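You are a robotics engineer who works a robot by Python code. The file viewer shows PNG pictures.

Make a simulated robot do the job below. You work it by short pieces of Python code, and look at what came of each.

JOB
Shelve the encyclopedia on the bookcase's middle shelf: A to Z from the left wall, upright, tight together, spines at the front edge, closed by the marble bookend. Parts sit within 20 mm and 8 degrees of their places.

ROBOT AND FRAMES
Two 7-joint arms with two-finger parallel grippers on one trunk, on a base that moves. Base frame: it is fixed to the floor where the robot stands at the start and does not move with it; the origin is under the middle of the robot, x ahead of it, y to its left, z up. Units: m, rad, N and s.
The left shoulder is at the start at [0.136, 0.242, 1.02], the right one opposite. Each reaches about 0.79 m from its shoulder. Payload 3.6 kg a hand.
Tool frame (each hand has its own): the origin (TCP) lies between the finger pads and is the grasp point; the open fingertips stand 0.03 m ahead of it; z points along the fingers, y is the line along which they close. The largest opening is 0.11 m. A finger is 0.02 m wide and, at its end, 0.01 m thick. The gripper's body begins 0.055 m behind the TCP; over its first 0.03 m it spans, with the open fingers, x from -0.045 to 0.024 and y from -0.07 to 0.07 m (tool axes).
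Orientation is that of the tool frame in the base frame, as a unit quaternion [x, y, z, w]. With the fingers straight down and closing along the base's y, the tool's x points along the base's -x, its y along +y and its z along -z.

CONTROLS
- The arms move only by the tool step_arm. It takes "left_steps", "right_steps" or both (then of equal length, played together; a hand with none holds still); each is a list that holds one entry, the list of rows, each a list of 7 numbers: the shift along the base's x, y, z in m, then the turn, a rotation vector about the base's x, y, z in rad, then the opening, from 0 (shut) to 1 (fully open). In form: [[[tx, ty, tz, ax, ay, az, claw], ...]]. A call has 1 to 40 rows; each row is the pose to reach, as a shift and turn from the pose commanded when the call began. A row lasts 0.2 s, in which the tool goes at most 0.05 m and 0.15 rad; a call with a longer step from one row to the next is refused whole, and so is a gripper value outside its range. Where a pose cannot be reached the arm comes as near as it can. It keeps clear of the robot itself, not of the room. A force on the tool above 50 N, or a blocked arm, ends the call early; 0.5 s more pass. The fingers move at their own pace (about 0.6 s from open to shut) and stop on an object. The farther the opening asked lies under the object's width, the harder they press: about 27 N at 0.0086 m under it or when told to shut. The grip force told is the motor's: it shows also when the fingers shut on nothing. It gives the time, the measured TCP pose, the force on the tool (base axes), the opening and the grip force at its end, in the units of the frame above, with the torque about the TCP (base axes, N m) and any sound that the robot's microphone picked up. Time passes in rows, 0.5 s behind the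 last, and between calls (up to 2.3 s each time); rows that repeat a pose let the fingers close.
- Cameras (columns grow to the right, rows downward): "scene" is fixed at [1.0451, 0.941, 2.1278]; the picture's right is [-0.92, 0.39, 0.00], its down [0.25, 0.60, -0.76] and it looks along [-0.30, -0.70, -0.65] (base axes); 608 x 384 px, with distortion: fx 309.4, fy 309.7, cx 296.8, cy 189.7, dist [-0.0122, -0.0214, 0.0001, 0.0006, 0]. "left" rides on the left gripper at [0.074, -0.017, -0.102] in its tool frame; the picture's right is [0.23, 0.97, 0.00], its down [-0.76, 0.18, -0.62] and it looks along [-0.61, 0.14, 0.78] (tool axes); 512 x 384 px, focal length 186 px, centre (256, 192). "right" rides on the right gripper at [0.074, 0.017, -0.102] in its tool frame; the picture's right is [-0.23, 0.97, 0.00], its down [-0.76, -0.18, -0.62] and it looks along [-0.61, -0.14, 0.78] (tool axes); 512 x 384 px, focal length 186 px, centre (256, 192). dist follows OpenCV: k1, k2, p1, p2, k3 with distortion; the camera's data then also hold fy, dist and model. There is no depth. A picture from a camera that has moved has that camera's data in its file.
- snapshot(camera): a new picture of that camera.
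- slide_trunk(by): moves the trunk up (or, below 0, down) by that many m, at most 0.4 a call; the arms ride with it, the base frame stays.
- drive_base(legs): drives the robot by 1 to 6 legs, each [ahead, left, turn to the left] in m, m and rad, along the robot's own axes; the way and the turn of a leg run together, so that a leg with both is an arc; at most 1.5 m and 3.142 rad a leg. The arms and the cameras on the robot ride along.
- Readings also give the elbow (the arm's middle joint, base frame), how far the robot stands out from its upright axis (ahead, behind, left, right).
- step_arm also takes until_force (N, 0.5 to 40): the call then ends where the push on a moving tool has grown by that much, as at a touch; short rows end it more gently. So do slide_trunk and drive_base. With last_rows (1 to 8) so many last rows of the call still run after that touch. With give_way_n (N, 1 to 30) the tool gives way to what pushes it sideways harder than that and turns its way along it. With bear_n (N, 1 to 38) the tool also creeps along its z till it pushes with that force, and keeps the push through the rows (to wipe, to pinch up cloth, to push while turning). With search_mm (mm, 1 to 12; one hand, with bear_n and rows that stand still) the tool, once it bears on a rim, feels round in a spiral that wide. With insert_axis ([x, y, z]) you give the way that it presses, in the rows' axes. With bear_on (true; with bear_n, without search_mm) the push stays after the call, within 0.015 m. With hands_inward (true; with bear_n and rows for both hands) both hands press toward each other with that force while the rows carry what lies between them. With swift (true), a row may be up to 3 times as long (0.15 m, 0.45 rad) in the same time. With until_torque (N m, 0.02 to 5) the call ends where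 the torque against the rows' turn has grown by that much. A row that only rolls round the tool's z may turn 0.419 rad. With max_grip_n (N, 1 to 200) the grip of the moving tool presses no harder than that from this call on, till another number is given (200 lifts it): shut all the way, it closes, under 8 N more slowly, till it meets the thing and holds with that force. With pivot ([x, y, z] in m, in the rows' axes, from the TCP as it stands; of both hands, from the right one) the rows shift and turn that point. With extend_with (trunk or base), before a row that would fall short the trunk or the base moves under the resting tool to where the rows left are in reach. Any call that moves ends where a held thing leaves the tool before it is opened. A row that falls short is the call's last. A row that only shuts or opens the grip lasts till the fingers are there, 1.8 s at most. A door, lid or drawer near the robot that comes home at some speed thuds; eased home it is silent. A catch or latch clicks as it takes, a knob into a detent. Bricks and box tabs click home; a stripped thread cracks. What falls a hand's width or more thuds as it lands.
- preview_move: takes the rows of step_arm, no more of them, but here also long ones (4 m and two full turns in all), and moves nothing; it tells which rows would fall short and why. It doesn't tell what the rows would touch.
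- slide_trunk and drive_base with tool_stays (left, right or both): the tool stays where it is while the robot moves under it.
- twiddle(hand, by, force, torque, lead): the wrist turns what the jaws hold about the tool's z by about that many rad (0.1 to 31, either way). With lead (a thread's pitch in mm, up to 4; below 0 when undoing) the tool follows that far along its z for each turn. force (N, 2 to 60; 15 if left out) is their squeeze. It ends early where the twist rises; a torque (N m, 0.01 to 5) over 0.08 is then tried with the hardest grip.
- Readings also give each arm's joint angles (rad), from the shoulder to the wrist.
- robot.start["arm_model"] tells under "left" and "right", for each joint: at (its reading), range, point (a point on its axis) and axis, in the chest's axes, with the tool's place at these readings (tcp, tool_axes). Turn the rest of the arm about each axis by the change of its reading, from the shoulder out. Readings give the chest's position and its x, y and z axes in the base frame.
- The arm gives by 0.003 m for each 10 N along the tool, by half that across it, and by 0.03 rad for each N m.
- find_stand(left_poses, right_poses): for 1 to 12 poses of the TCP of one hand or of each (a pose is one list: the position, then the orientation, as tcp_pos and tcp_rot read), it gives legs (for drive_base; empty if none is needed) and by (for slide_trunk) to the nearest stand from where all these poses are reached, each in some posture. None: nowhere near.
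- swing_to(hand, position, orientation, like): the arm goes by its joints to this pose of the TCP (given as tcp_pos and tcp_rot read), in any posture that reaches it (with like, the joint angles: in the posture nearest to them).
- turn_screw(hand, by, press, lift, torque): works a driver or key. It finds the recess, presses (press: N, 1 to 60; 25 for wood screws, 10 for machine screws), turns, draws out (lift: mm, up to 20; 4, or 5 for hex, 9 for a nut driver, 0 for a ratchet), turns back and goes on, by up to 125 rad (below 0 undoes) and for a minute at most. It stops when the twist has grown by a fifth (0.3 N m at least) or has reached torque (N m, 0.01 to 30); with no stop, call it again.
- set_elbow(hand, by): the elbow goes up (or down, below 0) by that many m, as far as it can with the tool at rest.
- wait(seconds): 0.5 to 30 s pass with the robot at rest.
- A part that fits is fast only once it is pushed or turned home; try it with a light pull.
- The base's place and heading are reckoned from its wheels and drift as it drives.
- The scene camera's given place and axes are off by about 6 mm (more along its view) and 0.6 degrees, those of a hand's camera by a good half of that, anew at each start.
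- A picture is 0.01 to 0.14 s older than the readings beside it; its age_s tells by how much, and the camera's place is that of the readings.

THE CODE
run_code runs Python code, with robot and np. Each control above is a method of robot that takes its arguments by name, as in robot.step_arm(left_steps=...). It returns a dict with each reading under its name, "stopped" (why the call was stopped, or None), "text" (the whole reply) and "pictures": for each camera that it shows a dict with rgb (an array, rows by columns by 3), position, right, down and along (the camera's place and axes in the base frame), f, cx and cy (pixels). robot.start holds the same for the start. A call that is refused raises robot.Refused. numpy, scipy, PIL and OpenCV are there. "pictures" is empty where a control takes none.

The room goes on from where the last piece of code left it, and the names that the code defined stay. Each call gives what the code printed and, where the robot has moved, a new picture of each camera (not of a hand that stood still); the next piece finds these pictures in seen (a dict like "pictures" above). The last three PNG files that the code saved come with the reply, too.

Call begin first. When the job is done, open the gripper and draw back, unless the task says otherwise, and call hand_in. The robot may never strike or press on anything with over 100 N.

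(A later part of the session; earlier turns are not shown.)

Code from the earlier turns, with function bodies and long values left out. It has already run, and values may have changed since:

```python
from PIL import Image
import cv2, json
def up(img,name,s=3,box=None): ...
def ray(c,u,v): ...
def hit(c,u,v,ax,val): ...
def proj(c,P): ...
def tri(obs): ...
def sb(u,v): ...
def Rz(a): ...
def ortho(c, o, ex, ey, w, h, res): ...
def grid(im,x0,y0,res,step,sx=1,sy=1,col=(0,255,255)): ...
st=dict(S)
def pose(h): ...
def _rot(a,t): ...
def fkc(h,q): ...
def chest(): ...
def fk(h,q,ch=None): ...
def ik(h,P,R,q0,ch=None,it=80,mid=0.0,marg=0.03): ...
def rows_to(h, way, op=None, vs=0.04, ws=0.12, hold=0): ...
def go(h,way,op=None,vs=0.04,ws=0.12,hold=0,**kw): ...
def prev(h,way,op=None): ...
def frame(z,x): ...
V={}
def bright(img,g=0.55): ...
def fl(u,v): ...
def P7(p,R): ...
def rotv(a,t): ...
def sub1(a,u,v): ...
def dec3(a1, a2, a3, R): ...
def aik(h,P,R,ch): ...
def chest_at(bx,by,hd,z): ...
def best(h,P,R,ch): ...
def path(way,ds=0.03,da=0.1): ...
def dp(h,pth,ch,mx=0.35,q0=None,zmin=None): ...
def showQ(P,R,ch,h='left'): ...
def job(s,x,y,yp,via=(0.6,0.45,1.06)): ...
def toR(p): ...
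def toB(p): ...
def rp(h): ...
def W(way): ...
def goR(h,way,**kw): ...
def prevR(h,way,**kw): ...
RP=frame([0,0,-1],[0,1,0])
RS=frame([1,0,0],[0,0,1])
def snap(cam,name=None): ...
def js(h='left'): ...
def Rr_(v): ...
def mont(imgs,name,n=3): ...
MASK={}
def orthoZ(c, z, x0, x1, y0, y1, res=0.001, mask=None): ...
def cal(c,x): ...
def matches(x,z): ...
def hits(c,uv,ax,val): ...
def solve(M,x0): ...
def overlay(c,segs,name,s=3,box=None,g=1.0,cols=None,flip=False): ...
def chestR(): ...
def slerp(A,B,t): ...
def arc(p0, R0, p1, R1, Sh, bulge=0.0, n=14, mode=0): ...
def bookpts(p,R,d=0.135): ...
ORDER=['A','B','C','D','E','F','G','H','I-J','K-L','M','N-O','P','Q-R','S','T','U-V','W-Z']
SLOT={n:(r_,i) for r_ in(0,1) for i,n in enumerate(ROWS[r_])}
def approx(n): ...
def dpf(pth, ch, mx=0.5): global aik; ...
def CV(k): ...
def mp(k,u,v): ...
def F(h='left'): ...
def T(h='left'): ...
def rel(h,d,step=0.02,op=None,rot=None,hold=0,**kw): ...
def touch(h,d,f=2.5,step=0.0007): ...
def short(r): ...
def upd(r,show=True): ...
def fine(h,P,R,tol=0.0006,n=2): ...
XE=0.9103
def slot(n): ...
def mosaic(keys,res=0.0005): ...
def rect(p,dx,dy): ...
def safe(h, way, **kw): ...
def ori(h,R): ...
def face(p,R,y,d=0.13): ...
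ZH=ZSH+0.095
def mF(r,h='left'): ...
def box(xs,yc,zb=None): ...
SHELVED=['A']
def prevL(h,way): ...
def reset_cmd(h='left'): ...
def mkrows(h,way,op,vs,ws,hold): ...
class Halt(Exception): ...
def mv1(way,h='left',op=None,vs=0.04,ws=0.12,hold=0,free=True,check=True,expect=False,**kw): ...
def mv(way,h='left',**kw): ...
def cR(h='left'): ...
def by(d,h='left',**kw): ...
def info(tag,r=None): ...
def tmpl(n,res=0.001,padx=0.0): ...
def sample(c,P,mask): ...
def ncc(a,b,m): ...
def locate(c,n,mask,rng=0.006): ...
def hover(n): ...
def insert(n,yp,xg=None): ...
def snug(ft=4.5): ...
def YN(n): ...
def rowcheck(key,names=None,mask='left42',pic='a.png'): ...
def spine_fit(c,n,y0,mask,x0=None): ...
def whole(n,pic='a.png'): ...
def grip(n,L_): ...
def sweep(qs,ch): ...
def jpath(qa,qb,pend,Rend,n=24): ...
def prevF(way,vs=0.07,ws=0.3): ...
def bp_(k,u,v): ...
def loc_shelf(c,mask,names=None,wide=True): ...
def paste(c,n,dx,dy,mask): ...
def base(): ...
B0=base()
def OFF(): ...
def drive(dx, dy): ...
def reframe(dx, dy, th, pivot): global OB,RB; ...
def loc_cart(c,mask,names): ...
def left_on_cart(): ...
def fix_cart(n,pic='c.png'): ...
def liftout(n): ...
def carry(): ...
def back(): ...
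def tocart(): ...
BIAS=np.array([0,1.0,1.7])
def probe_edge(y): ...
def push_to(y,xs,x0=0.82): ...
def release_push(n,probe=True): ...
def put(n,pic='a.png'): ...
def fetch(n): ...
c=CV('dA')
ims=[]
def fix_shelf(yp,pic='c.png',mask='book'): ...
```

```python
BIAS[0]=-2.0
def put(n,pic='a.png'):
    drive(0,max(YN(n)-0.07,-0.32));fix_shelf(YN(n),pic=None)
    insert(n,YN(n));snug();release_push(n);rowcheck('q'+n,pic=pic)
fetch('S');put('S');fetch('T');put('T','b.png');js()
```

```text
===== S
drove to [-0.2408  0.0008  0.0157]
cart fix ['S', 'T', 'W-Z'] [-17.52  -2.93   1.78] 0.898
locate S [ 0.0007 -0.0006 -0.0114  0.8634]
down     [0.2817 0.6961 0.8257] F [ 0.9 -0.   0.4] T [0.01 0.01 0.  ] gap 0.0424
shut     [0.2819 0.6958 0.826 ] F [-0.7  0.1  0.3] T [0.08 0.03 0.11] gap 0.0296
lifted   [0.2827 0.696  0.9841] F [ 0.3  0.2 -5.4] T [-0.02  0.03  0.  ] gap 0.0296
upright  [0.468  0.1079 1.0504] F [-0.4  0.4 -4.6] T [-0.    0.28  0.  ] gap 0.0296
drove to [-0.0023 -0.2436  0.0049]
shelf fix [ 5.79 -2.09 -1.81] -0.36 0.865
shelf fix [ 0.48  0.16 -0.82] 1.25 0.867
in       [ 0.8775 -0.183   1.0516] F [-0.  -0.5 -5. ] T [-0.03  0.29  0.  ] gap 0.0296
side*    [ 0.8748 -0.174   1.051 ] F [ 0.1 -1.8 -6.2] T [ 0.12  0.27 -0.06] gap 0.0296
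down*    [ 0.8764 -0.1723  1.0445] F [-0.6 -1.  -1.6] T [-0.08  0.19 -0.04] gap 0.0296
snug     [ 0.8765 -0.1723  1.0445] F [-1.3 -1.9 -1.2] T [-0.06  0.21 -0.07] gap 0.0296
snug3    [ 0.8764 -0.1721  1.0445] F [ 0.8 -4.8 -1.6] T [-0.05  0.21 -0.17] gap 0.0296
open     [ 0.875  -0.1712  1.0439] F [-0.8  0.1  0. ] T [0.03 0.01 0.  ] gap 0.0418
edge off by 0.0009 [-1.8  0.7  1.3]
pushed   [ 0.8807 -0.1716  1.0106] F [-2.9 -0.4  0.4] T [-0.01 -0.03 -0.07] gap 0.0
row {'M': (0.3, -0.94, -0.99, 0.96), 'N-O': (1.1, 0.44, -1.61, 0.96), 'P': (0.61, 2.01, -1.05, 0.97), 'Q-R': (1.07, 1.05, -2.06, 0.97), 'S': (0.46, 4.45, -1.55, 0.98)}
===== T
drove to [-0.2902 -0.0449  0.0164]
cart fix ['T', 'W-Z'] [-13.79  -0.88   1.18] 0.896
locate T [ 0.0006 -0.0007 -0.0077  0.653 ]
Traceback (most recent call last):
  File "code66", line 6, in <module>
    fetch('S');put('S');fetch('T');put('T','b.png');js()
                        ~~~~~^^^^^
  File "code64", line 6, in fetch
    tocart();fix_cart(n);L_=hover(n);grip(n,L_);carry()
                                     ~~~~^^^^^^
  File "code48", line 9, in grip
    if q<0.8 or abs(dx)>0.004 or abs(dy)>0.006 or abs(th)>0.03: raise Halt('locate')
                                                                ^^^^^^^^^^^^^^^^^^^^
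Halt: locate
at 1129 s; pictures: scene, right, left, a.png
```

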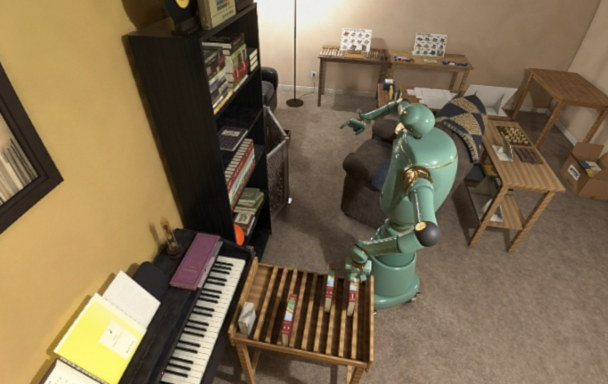

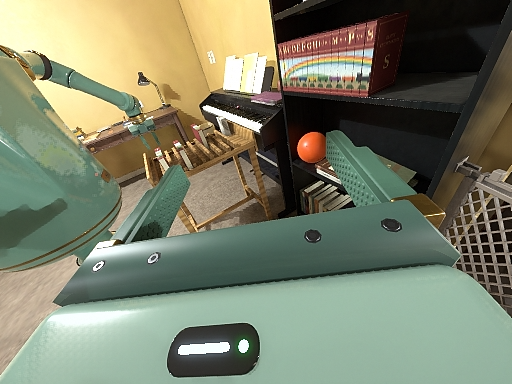

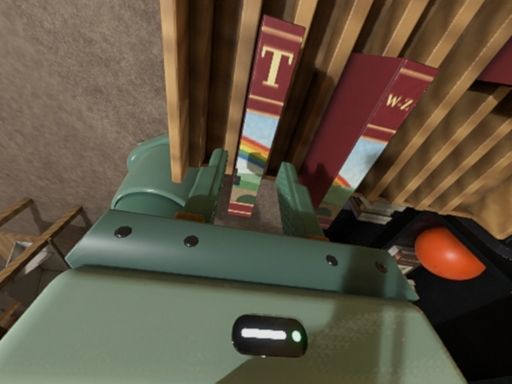

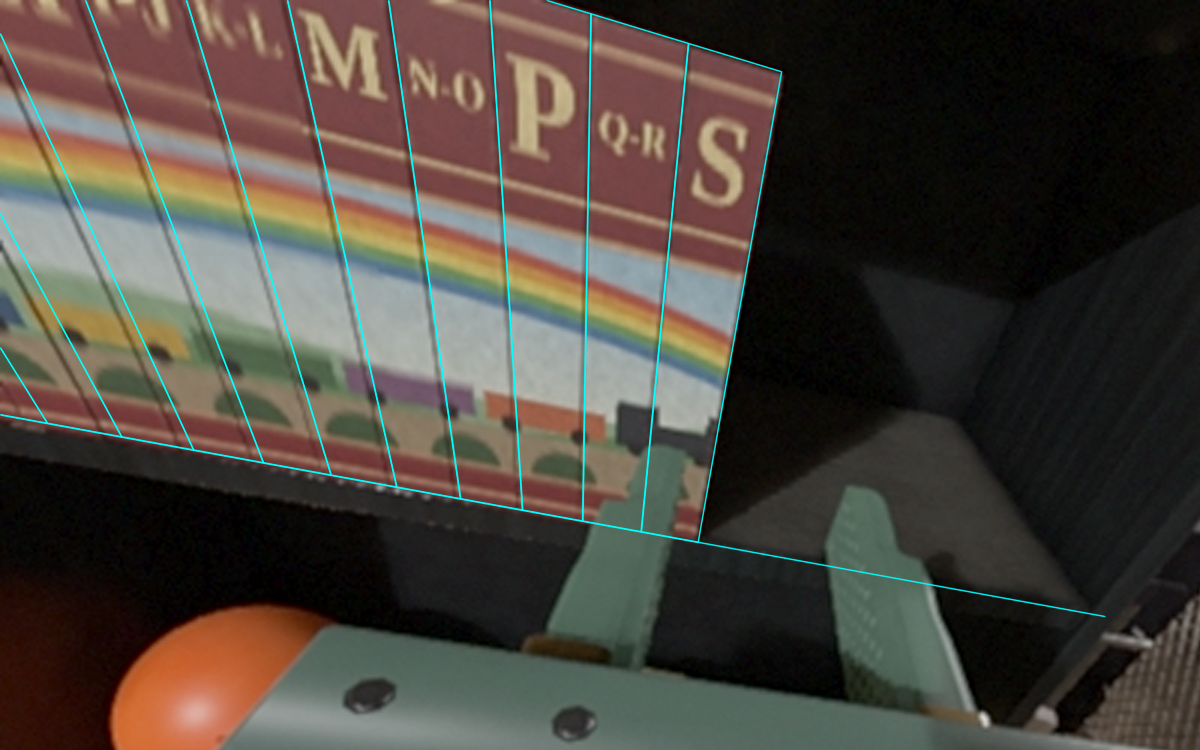

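```python
n='T';c=CV('hT');L_=locate(c,n,MASK['left42']);print(L_)
overlay(c,[rect(slot(n)+[L_[0],L_[1],0],0.015,0.095),rect(slot('W-Z'),0.015,0.095)],'a.png',3,(100,0,512,260))
```

```text
(np.float64(0.0005633544156607955), np.float64(-0.0006568508036585792), np.float64(-0.0076534014343284055), np.float64(0.6530089974403381))
at 1129 s; pictures: a.png
```

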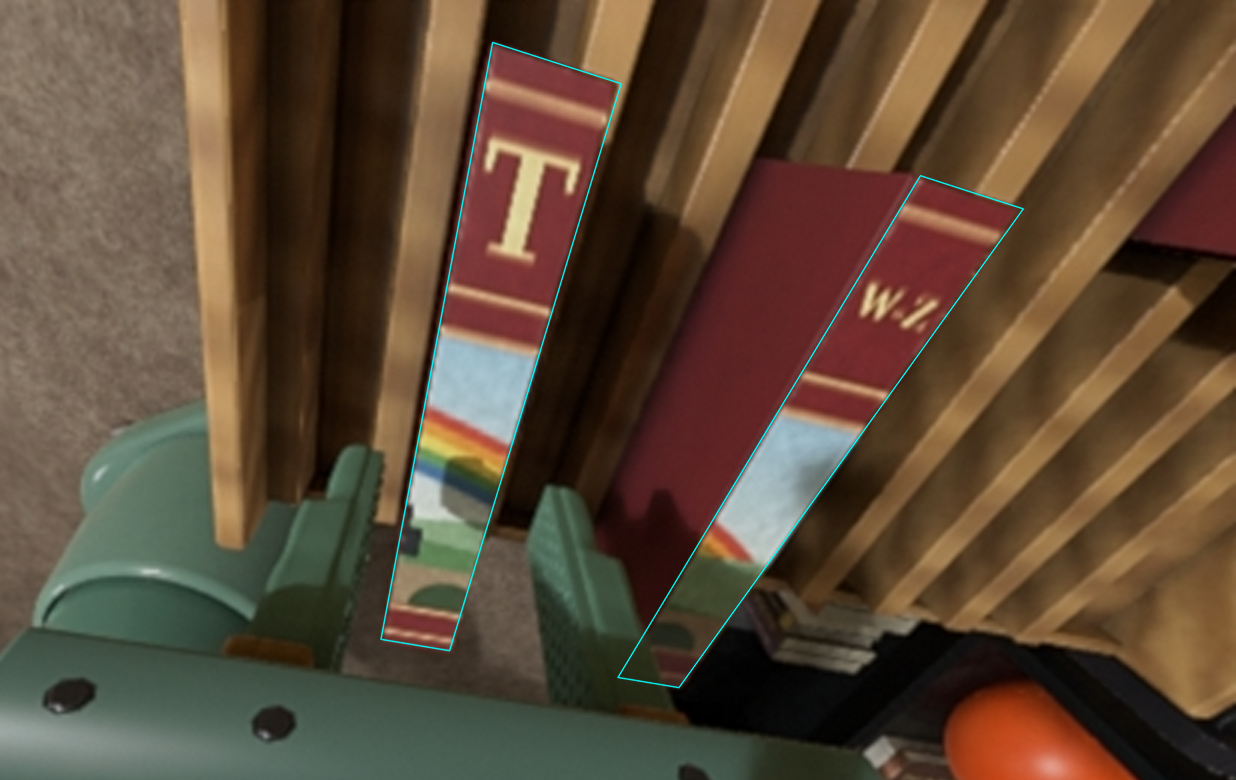

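```python
BIAS[2]=0.5
paste(c,'T',L_[0],L_[1],MASK['left42'])
grip('T',(*L_[:3],0.9));carry();put('T');js()
```

```text
down     [0.2269 0.4944 0.8262] F [-0.9  0.4  0.2] T [-0.02  0.01 -0.03] gap 0.0421
shut     [0.2266 0.4942 0.8258] F [-0.2 -0.1  0.7] T [ 0.06 -0.01  0.09] gap 0.03
lifted   [0.2279 0.4924 0.9848] F [ 0.1 -0.  -5.1] T [-0.01  0.    0.01] gap 0.0299
upright  [0.4189 0.0584 1.0513] F [ 0.1  0.3 -5.2] T [0.02 0.34 0.02] gap 0.0299
drove to [ 0.0048 -0.2809  0.0076]
shelf fix [ 6.79  1.19 -0.01] 0.01 0.862
shelf fix [-0.31 -0.01  0.36] 1.34 0.86
in       [ 0.8763 -0.212   1.0502] F [ 0.5  0.5 -5.3] T [ 0.    0.31 -0.02] gap 0.0299
side*    [ 0.8746 -0.2026  1.0509] F [ 0.8 -1.8 -4.5] T [ 0.09  0.32 -0.27] gap 0.0299
down*    [ 0.8745 -0.2024  1.0458] F [ 0.  -1.7 -1.2] T [ 0.13  0.09 -0.19] gap 0.0299
snug     [ 0.8746 -0.2021  1.0459] F [-0.4 -3.1 -1.8] T [ 0.09  0.1  -0.21] gap 0.0299
snug2    [ 0.8745 -0.2021  1.0459] F [ 1.1 -5.8 -1.9] T [ 0.1   0.04 -0.23] gap 0.0299
open     [ 0.8755 -0.2028  1.0459] F [-0.1 -0.2  0.5] T [-0.01  0.01 -0.01] gap 0.042
edge off by -0.0006 [-1.7  0.3  1.6]
pushed   [ 0.8824 -0.2014  1.0119] F [-2.6 -0.2  0.8] T [-0.04  0.    0.  ] gap 0.0
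row {'N-O': (0.42, 0.37, -0.47, 0.96), 'P': (0.23, 1.93, 0.04, 0.97), 'Q-R': (0.59, 1.08, -0.98, 0.97), 'S': (-0.18, 4.0, -0.33, 0.99), 'T': (-0.14, 3.74, 0.34, 0.87)}
left q [ 1.011  0.288 -1.59   1.815 -0.066 -1.845 -0.948] p [ 0.7715 -0.2306  1.0487] elb [0.5379 0.0557 1.0797] chest z 1.2663 gap 0.0414 F [-0.6429 -0.2945  0.6   ] T [-0.0385  0.0228  0.    ]
at 1191 s; pictures: scene, right, left, a.png
```

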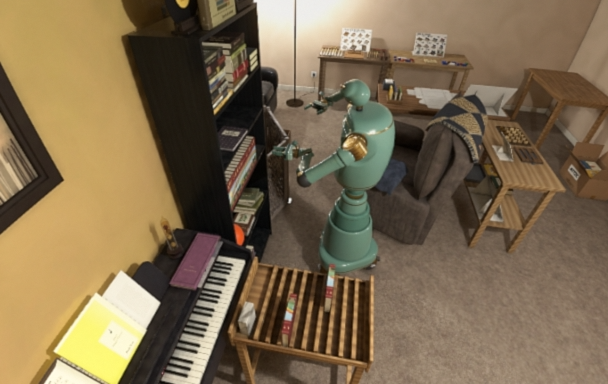

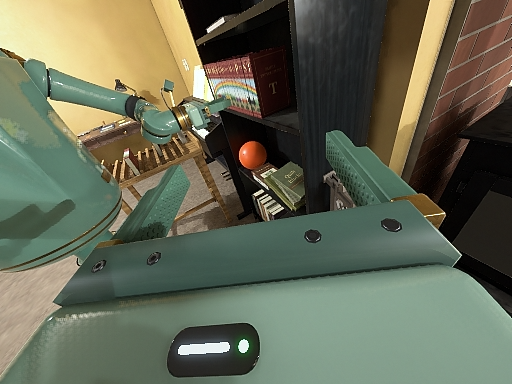

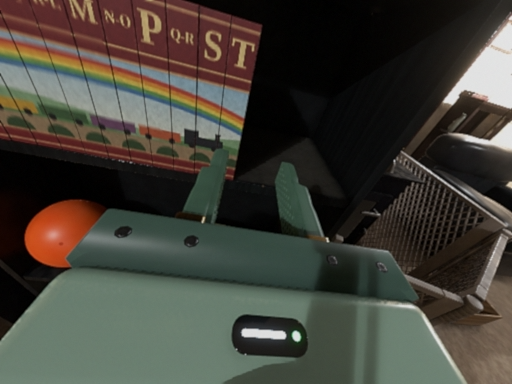

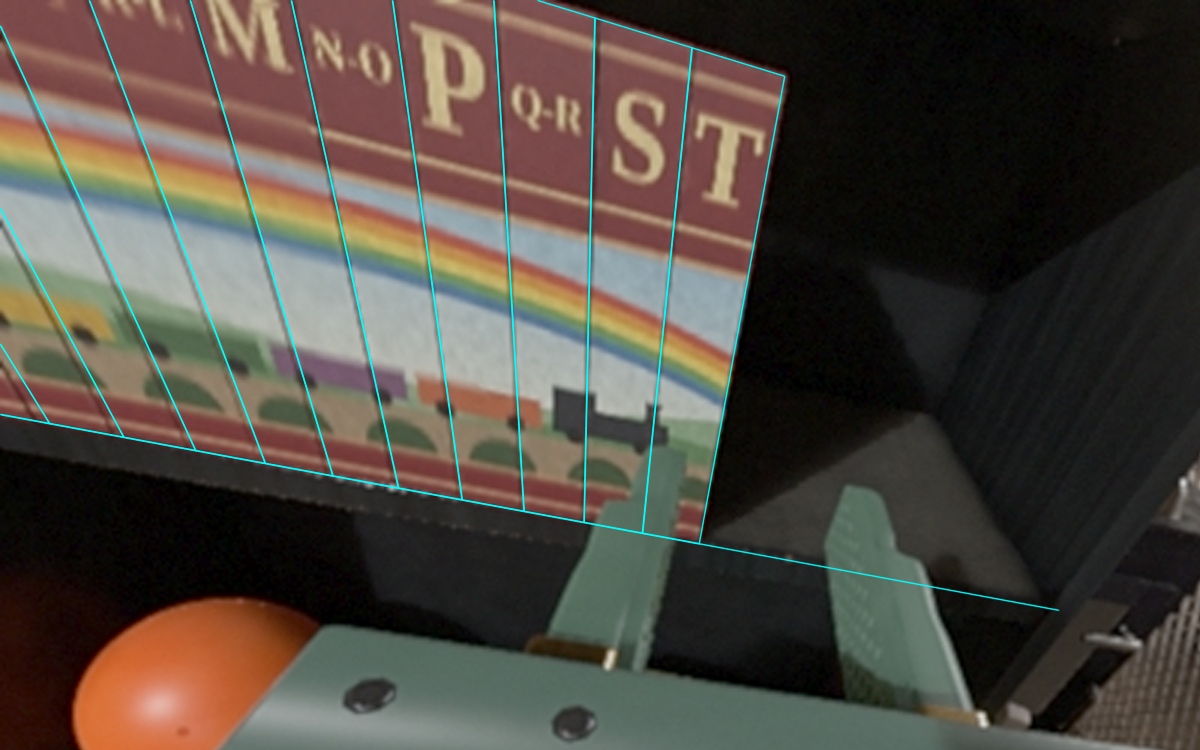

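```python
fetch('U-V');put('U-V');js()
```

```text
===== U-V
drove to [-0.0226  0.0058  0.0092]
cart fix ['U-V', 'W-Z'] [-9.03 -0.24  1.23] 0.911
locate U-V [0.0014 0.0003 0.002  0.9325]
down     [0.4996 0.6958 0.8268] F [-0.2  0.1 -0.3] T [ 0.03 -0.03  0.03] gap 0.0414
shut     [0.4996 0.6959 0.8269] F [-0.4 -0.1  0.9] T [-0.02 -0.    0.  ] gap 0.0299
lifted   [0.5009 0.6967 0.9851] F [-0.1 -0.4 -5.3] T [ 0.03  0.02 -0.01] gap 0.0299
upright  [0.6804 0.1075 1.0497] F [-0.5  0.2 -5.1] T [0.   0.32 0.04] gap 0.0299
drove to [ 0.0013 -0.3108 -0.0001]
shelf fix [ 2.52 -5.73 -0.38] 0.33 0.856
shelf fix [ 0.3  -0.64 -0.26] -0.0 0.852
in       [ 0.8764 -0.2417  1.0521] F [-0.2  0.2 -5.1] T [0.03 0.31 0.  ] gap 0.0299
side*    [ 0.8748 -0.232   1.0524] F [ 1.  -2.  -4.5] T [-0.08  0.27 -0.19] gap 0.0299
down*    [ 0.8741 -0.2324  1.0456] F [-0.7 -2.2 -1.5] T [-0.1   0.27 -0.05] gap 0.0299
snug     [ 0.8742 -0.2326  1.0456] F [-0.5 -2.2 -2.1] T [-0.01 -0.01 -0.22] gap 0.0299
snug2    [ 0.8742 -0.2325  1.0456] F [-1.2 -5.8 -2.7] T [-0.   -0.05 -0.18] gap 0.0299
open     [ 0.8748 -0.2317  1.0461] F [-0.9  0.1 -0.2] T [ 0.06 -0.02  0.03] gap 0.0418
edge off by -0.0009 [-0.7  0.2  0.2]
pushed   [ 0.8813 -0.2323  1.0128] F [-3.3 -0.3  2.3] T [-0.02  0.01 -0.02] gap 0.0
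row {'P': (1.75, 1.95, -0.8, 0.97), 'Q-R': (2.0, 1.01, -1.91, 0.96), 'S': (1.28, 3.56, -1.31, 0.98), 'T': (0.83, 2.97, -0.7, 0.87), 'U-V': (0.59, 2.86, -1.81, 0.98)}
left q [ 1.009  0.281 -1.595  1.82  -0.052 -1.878 -0.935] p [ 0.7693 -0.2634  1.0496] elb [0.5454 0.0213 1.0792] chest z 1.267 gap 0.0423 F [0.0408 0.4983 0.1   ] T [-0.0201 -0.0244  0.    ]
at 1266 s; pictures: scene, right, left, a.png
```

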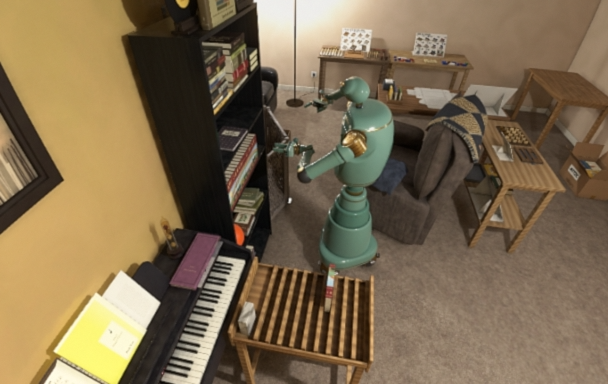

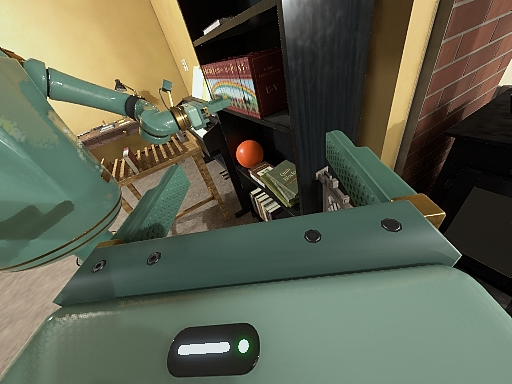

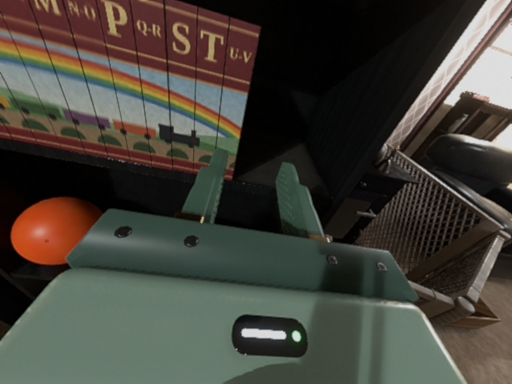

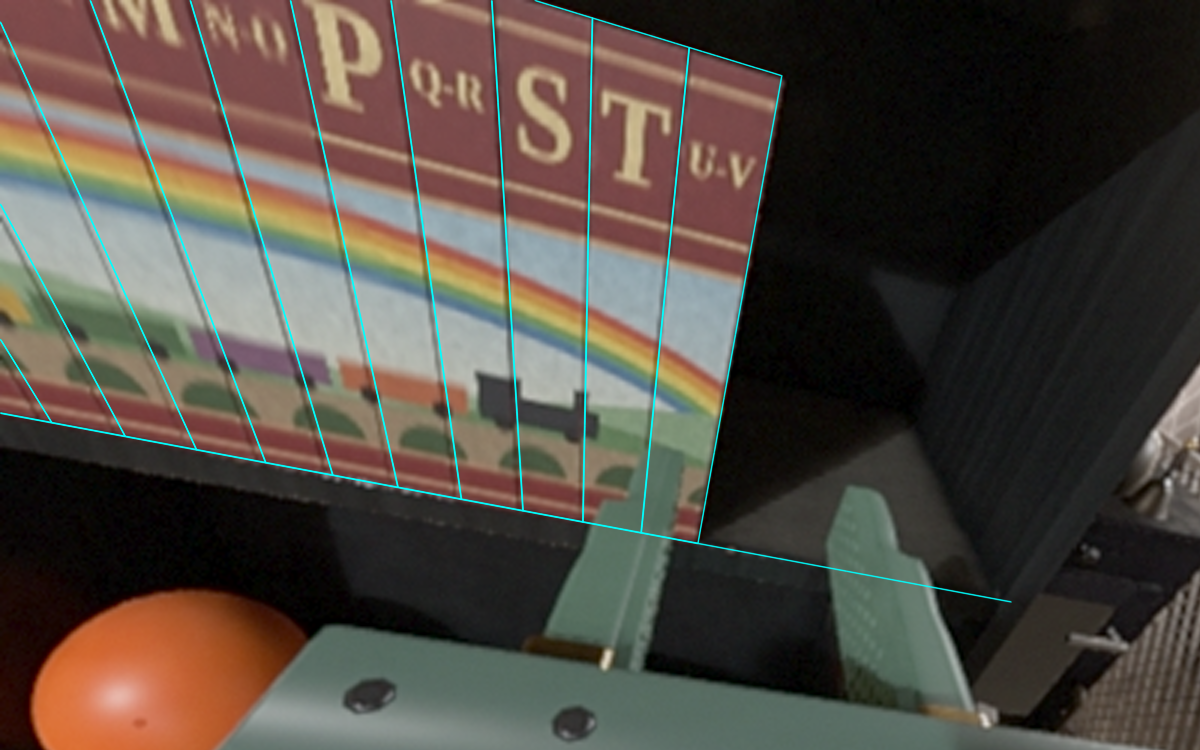

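```python
fetch('W-Z');put('W-Z');js()
```

```text
===== W-Z
drove to [-0.1842 -0.0499  0.0094]
cart fix ['W-Z'] [-5.19  4.28  0.57] 0.978
locate W-Z [ 0.0003  0.0002 -0.0071  0.9051]
down     [0.3354 0.4946 0.8253] F [ 0.5  0.2 -0.2] T [-0.02  0.02  0.04] gap 0.0423
shut     [0.3354 0.4943 0.8252] F [0.6 0.2 0.5] T [-0.28  0.    0.03] gap 0.03
lifted   [0.3337 0.4952 0.9843] F [-0.3 -0.5 -5.9] T [0.   0.01 0.01] gap 0.03
upright  [0.517  0.0468 1.0495] F [ 0.1  0.4 -5.5] T [0.01 0.3  0.  ] gap 0.03
drove to [ 0.0039 -0.3219 -0.0022]
shelf fix [ 6.63 -5.67  1.16] 0.35 0.871
shelf fix [ 0.86 -0.73  0.78] 0.76 0.869
in       [ 0.8747 -0.2709  1.0519] F [-0.6 -0.  -5.3] T [ 0.01  0.32 -0.01] gap 0.03
side*    [ 0.8743 -0.2633  1.0511] F [ 0.2 -1.4 -6. ] T [-0.08  0.25 -0.11] gap 0.03
down*    [ 0.8752 -0.2633  1.0468] F [-0.2 -1.3 -1.2] T [-0.05  0.22 -0.22] gap 0.03
snug     [ 0.8753 -0.2634  1.0468] F [-0.6 -1.7 -2.1] T [-0.01  0.   -0.26] gap 0.03
snug6    [ 0.8732 -0.2603  1.0467] F [-0.5 -5.7 -2.5] T [-0.01 -0.01 -0.62] gap 0.03
open     [ 0.8766 -0.2605  1.0456] F [-0.1  0.4  0.9] T [-0.02  0.01  0.02] gap 0.0421
edge off by -0.0021 [-0.6  0.4  0.1]
pushed   [ 0.8808 -0.2613  1.0111] F [-2.2 -0.2  1. ] T [-0.   -0.04 -0.04] gap 0.0
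row {'Q-R': (3.86, 0.82, -0.66, 0.96), 'S': (3.28, 3.39, -0.13, 0.98), 'T': (2.77, 2.99, 0.47, 0.88), 'U-V': (2.82, 1.85, -0.54, 0.98), 'W-Z': (2.54, 2.14, -0.65, 0.98)}
left q [ 1.004  0.223 -1.585  1.759 -0.059 -1.874 -0.935] p [ 0.7705 -0.291   1.0496] elb [ 0.5493 -0.0003  1.083 ] chest z 1.2674 gap 0.0424 F [-0.071   0.3081  0.7   ] T [ 0.0019 -0.0223 -0.01  ]
at 1345 s; pictures: scene, right, left, a.png
```

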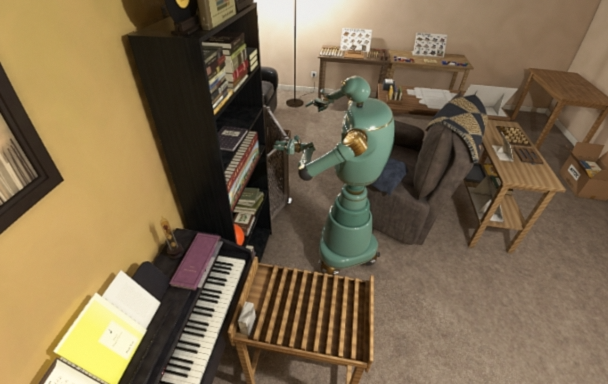

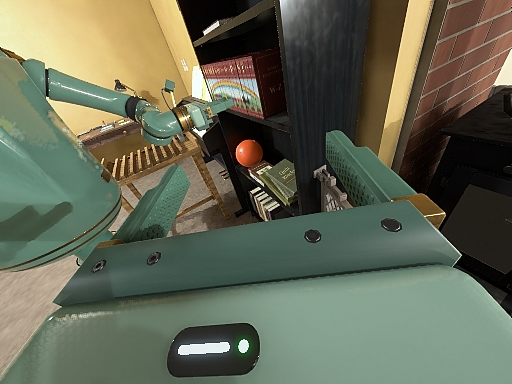

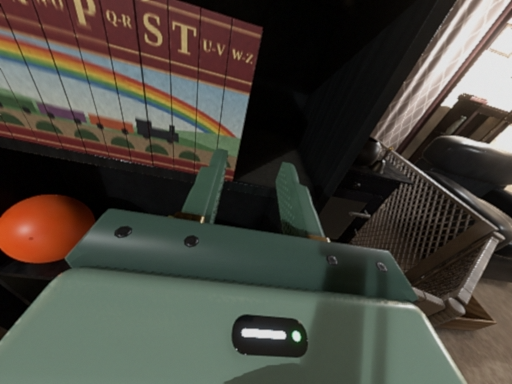

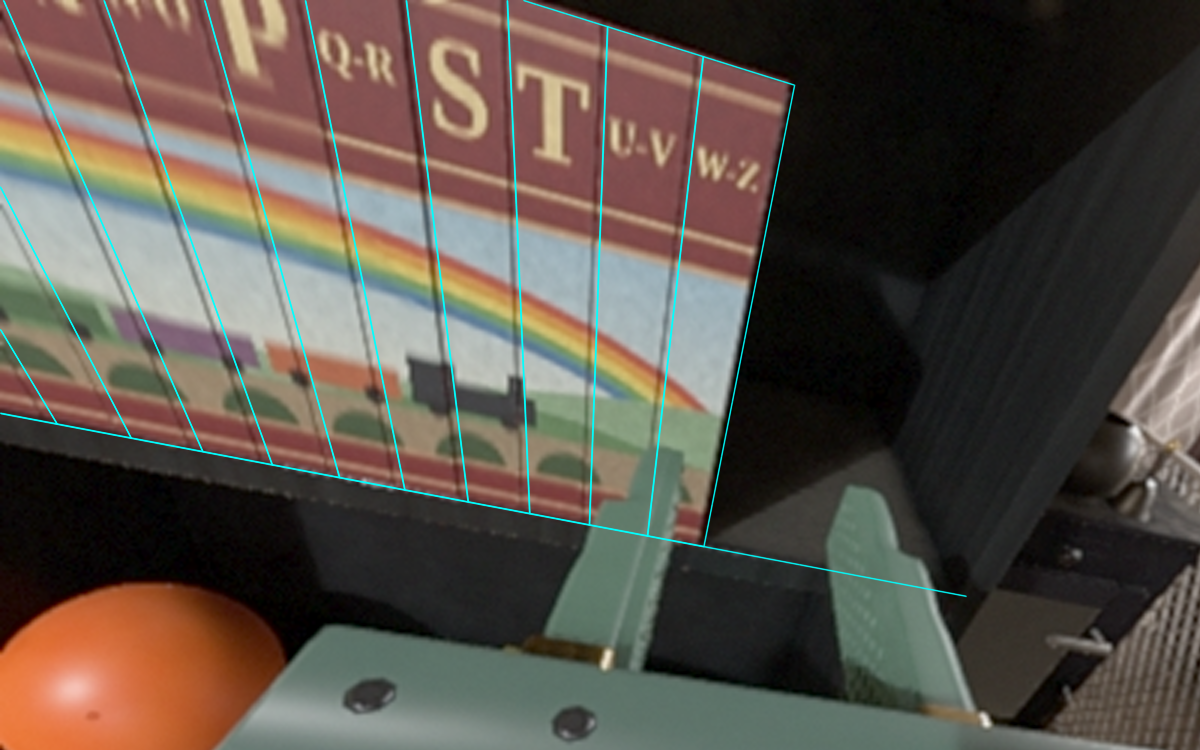

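```python
back();drive(-0.01,0.0);tocart()
mv([([0.64,0.68,0.97],RP)],op=1.0);snap('left','b3');js()
mv([([0.66,0.58,0.95],Rr_([0.45,0,0])@RP)]);snap('left','b4');js()
def bx(x0,x1,y0,y1,z0,z1):
    return [[[x0,y0,z],[x1,y0,z],[x1,y1,z],[x0,y1,z],[x0,y0,z]] for z in(z0,z1)]+[[[x,y,z0],[x,y,z1]] for x in(x0,x1) for y in(y0,y1)]
BE=[0.669,0.709,0.679,0.774,0.699,0.824]
a=overlay(CV('b3'),bx(*BE),None,4,(170,0,400,240));b=overlay(CV('b4'),bx(*BE),None,4,(170,0,400,240))
Image.fromarray(np.hstack([a,b])).save('a.png')
```

```text
drove to [-0.0106  0.009  -0.008 ]
left q [ 0.75   1.29  -0.693  1.093  1.929 -1.763 -1.33 ] p [0.639  0.6791 0.9705] elb [0.375  0.5684 1.1983] chest z 1.2673 gap 0.1098 F [-0.3557 -0.5688 -0.9   ] T [0.0256 0.0156 0.04  ]
left q [ 0.726  1.225 -0.86   1.641  1.463 -1.894 -0.597] p [0.6598 0.5787 0.9495] elb [0.3827 0.558  1.1765] chest z 1.2673 gap 0.1098 F [0.3081 0.071  0.8   ] T [-0.0152 -0.0327  0.01  ]
at 1358 s; pictures: scene, right, left, a.png
```

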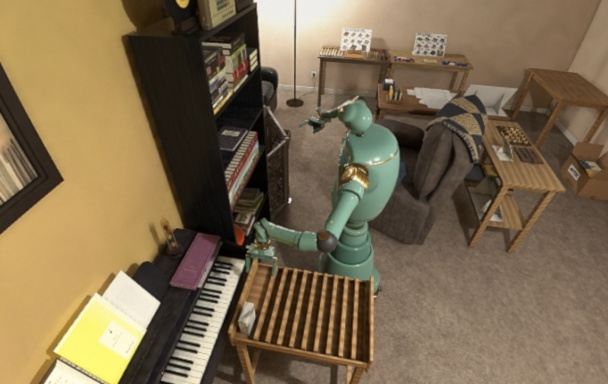

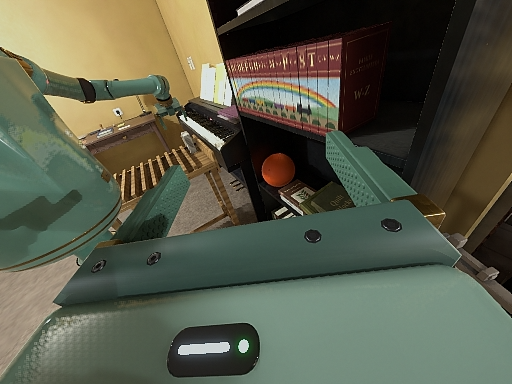

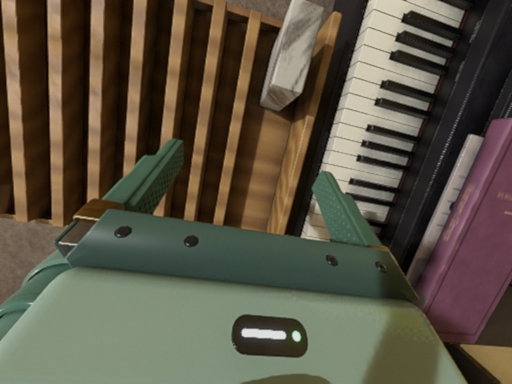

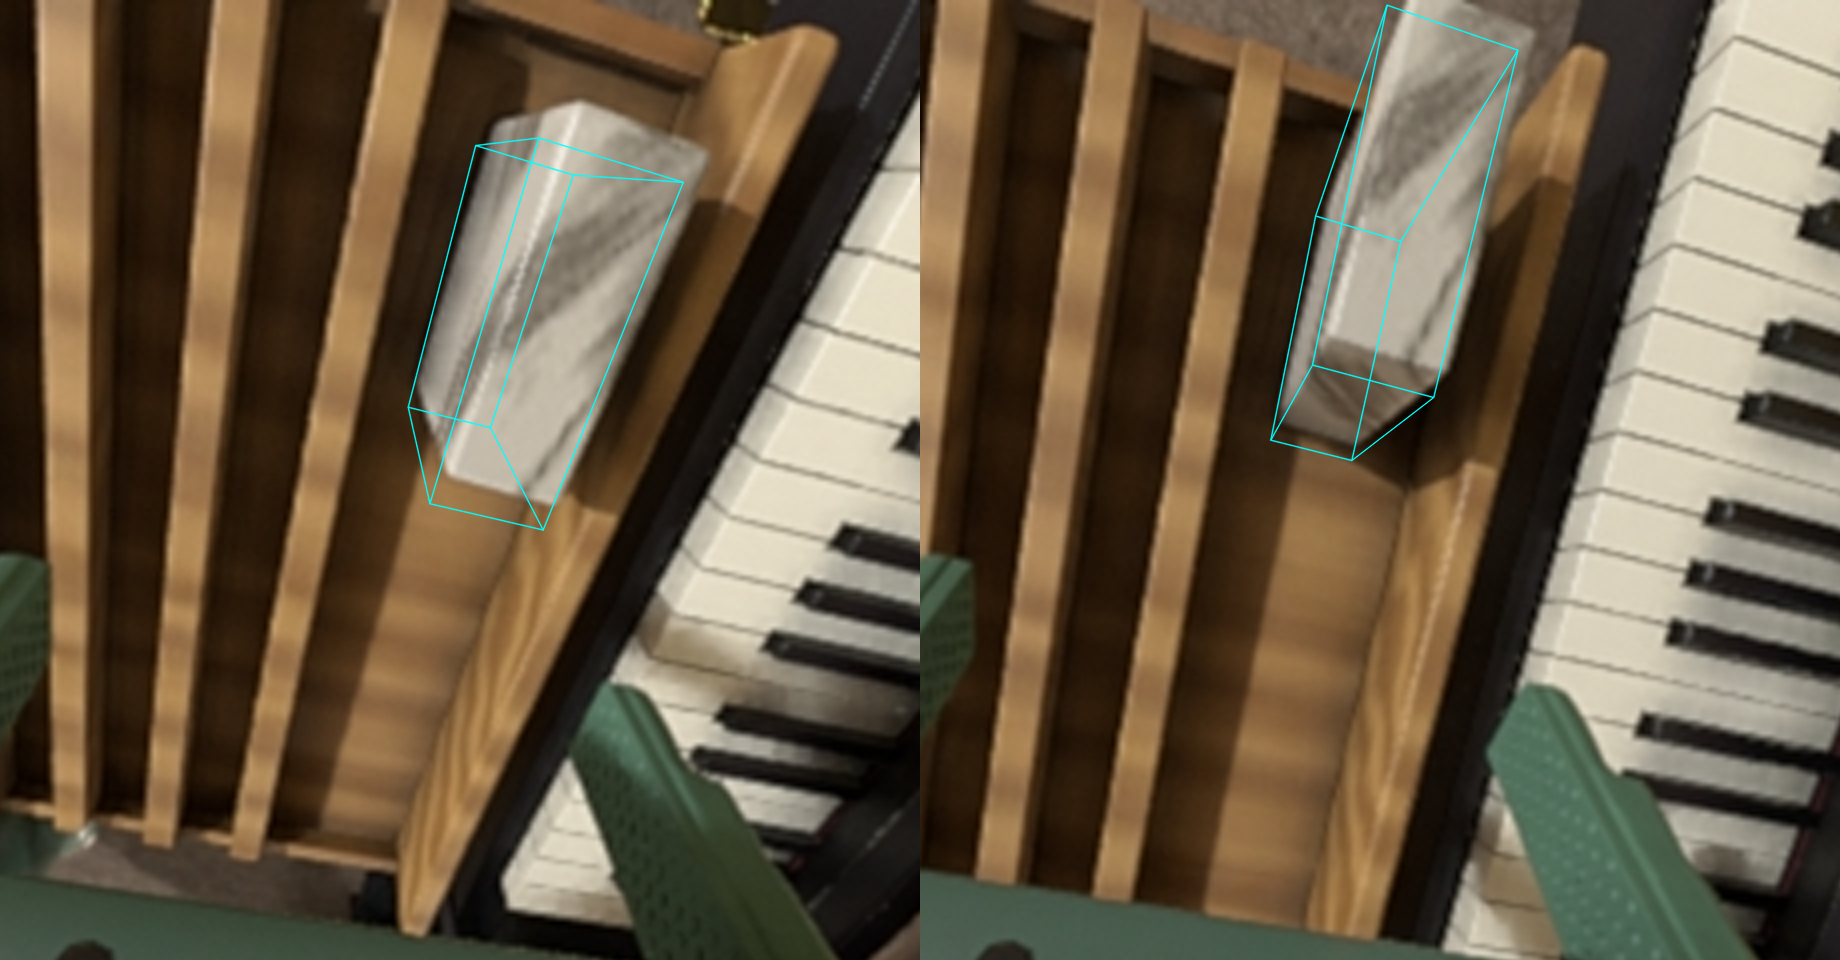

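```python
def b2(k,u,v): return (CV(k),170+(u%920+.5)/4-.5,(v+.5)/4-.5)
for nme,o in dict(tFR=[('b3',711,152),('b4',1536,35)],tNR=[('b3',556,505),('b4',1447,372)],tNL=[('b3',447,472),('b4',1324,337)],bNL=[('b3',417,385),('b4',1279,425)],boardFarOut=[('b3',839,40),('b4',1609,56)],boardFarIn=[('b3',805,25),('b4',1579,44)],key=[('b3',898,436),('b4',1762,335)]).items():
    print(nme,*tri([b2(*a) for a in o]))
for k,pts in dict(b3=[(578,99),(711,152),(556,505),(447,472)],b4=[(1536,35),(1447,372),(1324,337)]).items():
    print(k,[hit(*b2(k,u,v),2,0.824)[:2] for u,v in pts])
print('floor',hit(*b2('b3',417,385),2,0.699),hit(*b2('b3',493,125),2,0.699),hit(*b2('b4',1279,425),2,0.699),hit(*b2('b4',1359,447),2,0.699))
print('piano front',[hit(*b2('b3',u,v),2,z) for u,v in[(800,325)] for z in(0.70,0.74)])
```

```text
tFR [0.7143 0.7813 0.8204] [array([-0.,  0.]), array([-0., -0.])]
tNR [0.7112 0.6874 0.8225] [array([0.4, 0.1]), array([-0.5, -0. ])]
tNL [0.6718 0.6888 0.82  ] [array([-0.4, -0. ]), array([0.4, 0. ])]
bNL [0.6717 0.6875 0.6926] [array([0.2, 0. ]), array([-0.2, -0. ])]
boardFarOut [0.7554 0.8165 0.7706] [array([0.2, 0. ]), array([-0.2,  0. ])]
boardFarIn [0.7438 0.8171 0.7706] [array([0., 0.]), array([-0.1,  0. ])]
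key [0.8209 0.7299 0.8059] [array([1.3, 0.3]), array([-1.3,  0.1])]
b3 [array([0.6758, 0.783 ]), array([0.713, 0.781]), array([0.7101, 0.6878]), array([0.6716, 0.6899])]
b4 [array([0.7133, 0.7788]), array([0.7114, 0.687 ]), array([0.6709, 0.6874])]
floor [0.6706 0.6887 0.699 ] [0.6736 0.781  0.699 ] [0.6716 0.6862 0.699 ] [0.7112 0.6855 0.699 ]
piano front [array([0.825 , 0.7482, 0.7   ]), array([0.8034, 0.7494, 0.74  ])]
at 1358 s; pictures: none, as the robot has not moved
```

```python
AL=np.radians(32)
def RA(yaw): return Rz(yaw)@frame([np.cos(AL),0,-np.sin(AL)],[0,0,1])
RG=RA(np.pi/2-0.024)
PG=np.array([0.6925,0.688+0.0326,0.795])
upd(robot.slide_trunk(by=-0.08,tool_stays='left'));reset_cmd();reset_cmd('right')
pre=PG-0.09*RG[:,2]
way=[(pre+[-0.01,-0.01,0.06],RG),(pre,RG)]
print(prevF(way+[(PG,RG),(PG+[0,0,0.12],RG)]))
mv(way[:1],op=0.51,ws=0.1);js()
snap('left','b5')
BE=[0.672,0.7125,0.688,0.782,0.697,0.822]
overlay(CV('b5'),bx(*BE),'a.png',3,(100,0,440,260))
up(snap('scene')['rgb'],'b.png',7,(200,200,340,360))
```

```text
(7, 'every row is in reach')
left q [ 0.791  1.196 -0.969  1.656  1.058 -2.15  -0.417] p [0.6786 0.6347 0.9051] elb [0.4071 0.5573 1.0848] chest z 1.1882 gap 0.0561 F [ 0.2085 -0.3414  0.2   ] T [-0.0275  0.0066 -0.03  ]
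at 1361 s; pictures: scene, right, left, a.png, b.png
```

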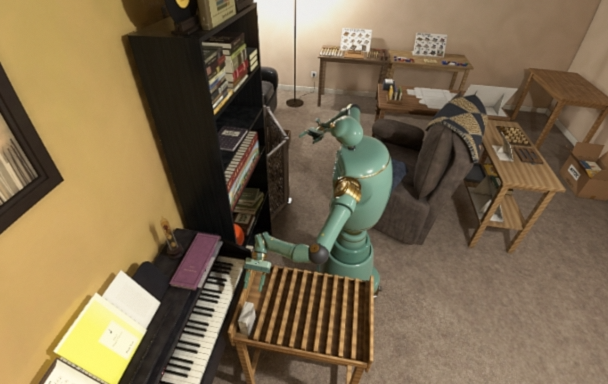

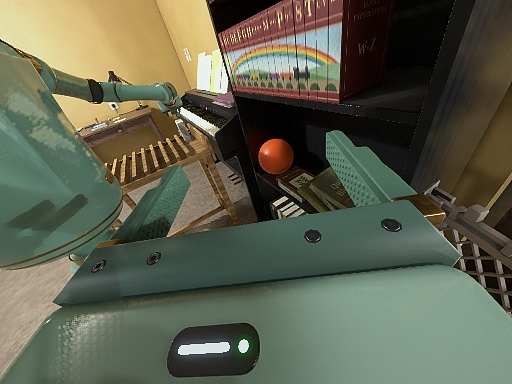

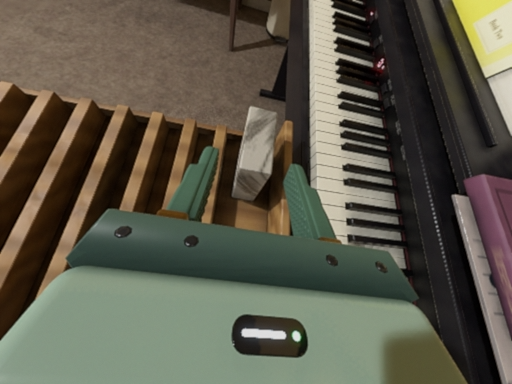

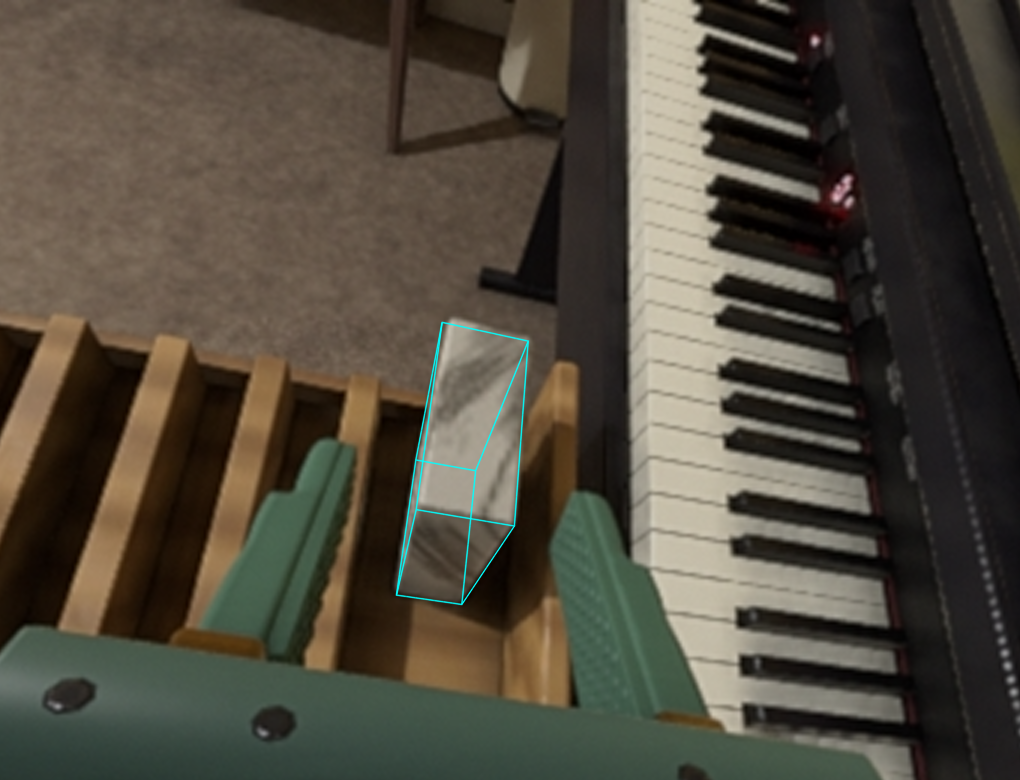

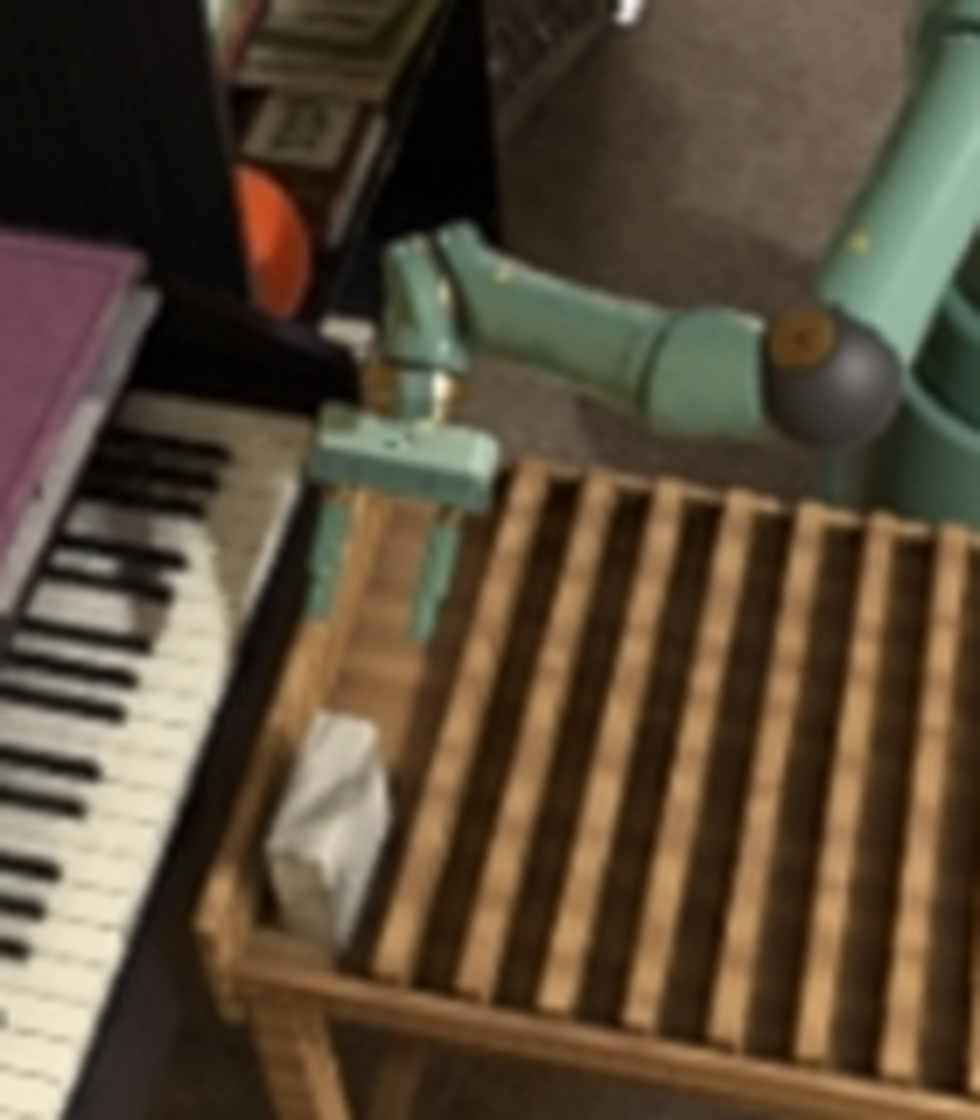

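```python
c=CV('b5')
for z in(0.76,0.78,0.80): print(z,hit(c,100+648/3,400/3,2,z),hit(*b2('b3',795,395),2,z),hit(*b2('b4',1655,320),2,z))
mv([(pre,RG)],vs=0.01,until_force=4);js();snap('left','b6')
p,R=rp('left');overlay(CV('b6'),bx(*BE)+[[p+R@[0,a,0.03],p+R@[0,a,0.12]] for a in(-0.028,0.028)],'a.png',3,(100,0,440,260))
```

```text
0.76 [0.8055 0.8141 0.76  ] [0.8045 0.7289 0.76  ] [0.8065 0.7457 0.76  ]
0.78 [0.7949 0.7975 0.78  ] [0.7929 0.7309 0.78  ] [0.7962 0.7369 0.78  ]
0.8 [0.7843 0.7808 0.8   ] [0.7814 0.7328 0.8   ] [0.786  0.7281 0.8   ]
left q [ 0.771  1.073 -1.028  1.433  0.874 -1.946 -0.482] p [0.6908 0.6451 0.8422] elb [0.4231 0.5381 1.0566] chest z 1.1882 gap 0.0561 F [0.0286 0.7205 0.3   ] T [-0.0052  0.0085  0.01  ]
at 1364 s; pictures: scene, left, a.png
```

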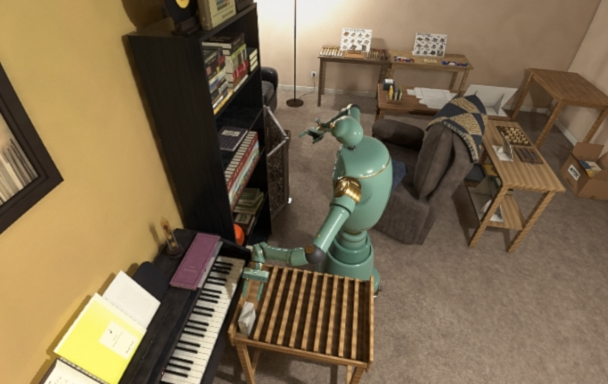

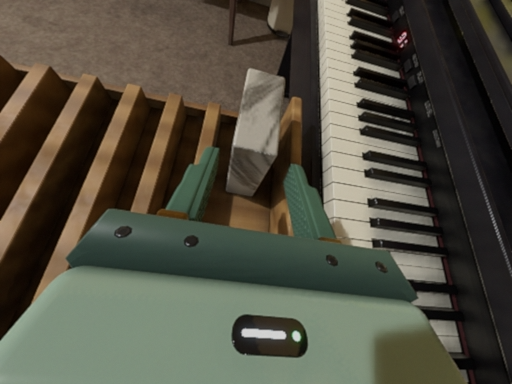

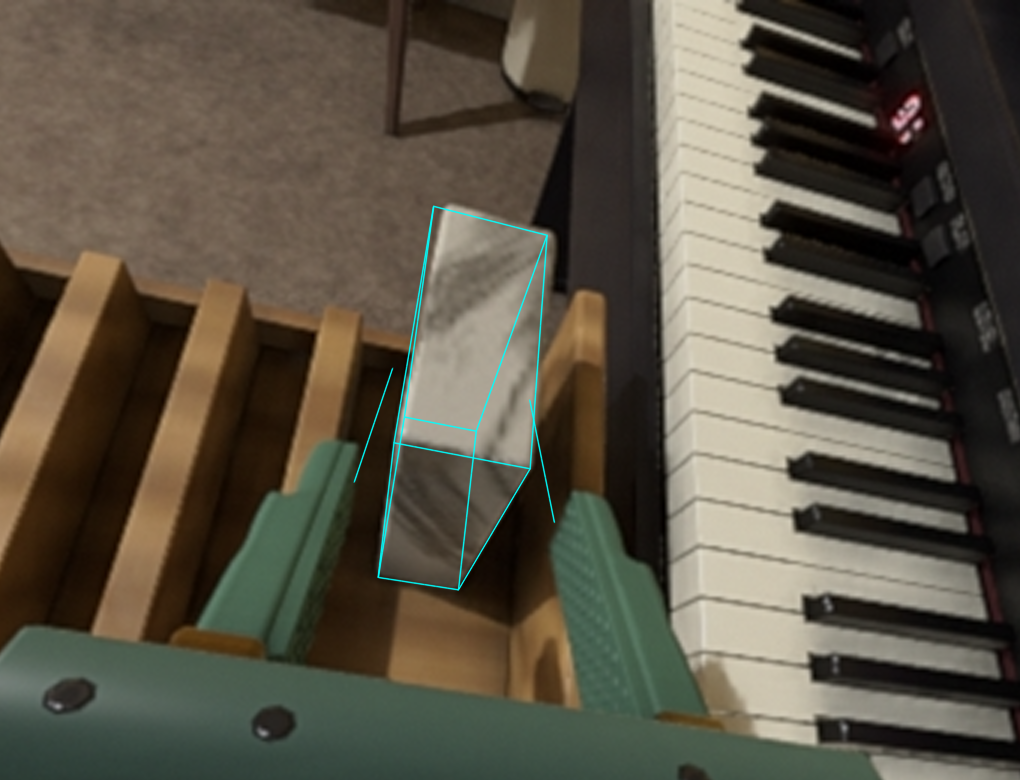

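```python
PG=PG+[0.001,0,0]
mv([(PG,RG)],vs=0.004,until_force=3);info('in');js()
r=by([0,0,0],op=0.0,hold=3,free=False,check=False);info('shut',r);print(st['left_grip_force']);snap('left','gE0');PGrip=rp('left')
by([0,0,0.012],vs=0.002,free=False)
r=upd(robot.wait(seconds=2));info('lift',r);snap('left','gE1')
r=upd(robot.wait(seconds=3));info('lift',r);snap('left','gE2')
Image.fromarray(np.hstack([cv2.resize(V[k]['rgb'][:250,190:340],None,fx=4,fy=4,interpolation=cv2.INTER_CUBIC) for k in('gE0','gE1','gE2')])).save('b.png')
```

```text
in       [0.6929 0.7208 0.7946] F [-0.9 -0.6  0.5] T [-0.02 -0.01 -0.02] gap 0.0561
left q [ 0.806  0.993 -1.094  1.018  0.672 -1.496 -0.719] p [0.6929 0.7208 0.7946] elb [0.4427 0.5233 1.0413] chest z 1.1882 gap 0.0561 F [-0.9388 -0.5734  0.5   ] T [-0.0171 -0.0104 -0.02  ]
shut     [0.6931 0.7208 0.7942] F [ 1.   0.3 -0. ] T [-0.02 -0.01 -0.02] gap 0.0397
27.1
lift     [0.6921 0.7222 0.8051] F [  0.   -0.2 -12.4] T [-0.15  0.01  0.04] gap 0.0399
lift     [0.6921 0.7222 0.8051] F [  0.   -0.  -12.4] T [-0.15  0.02  0.02] gap 0.0399
at 1378 s; pictures: scene, left, b.png
```

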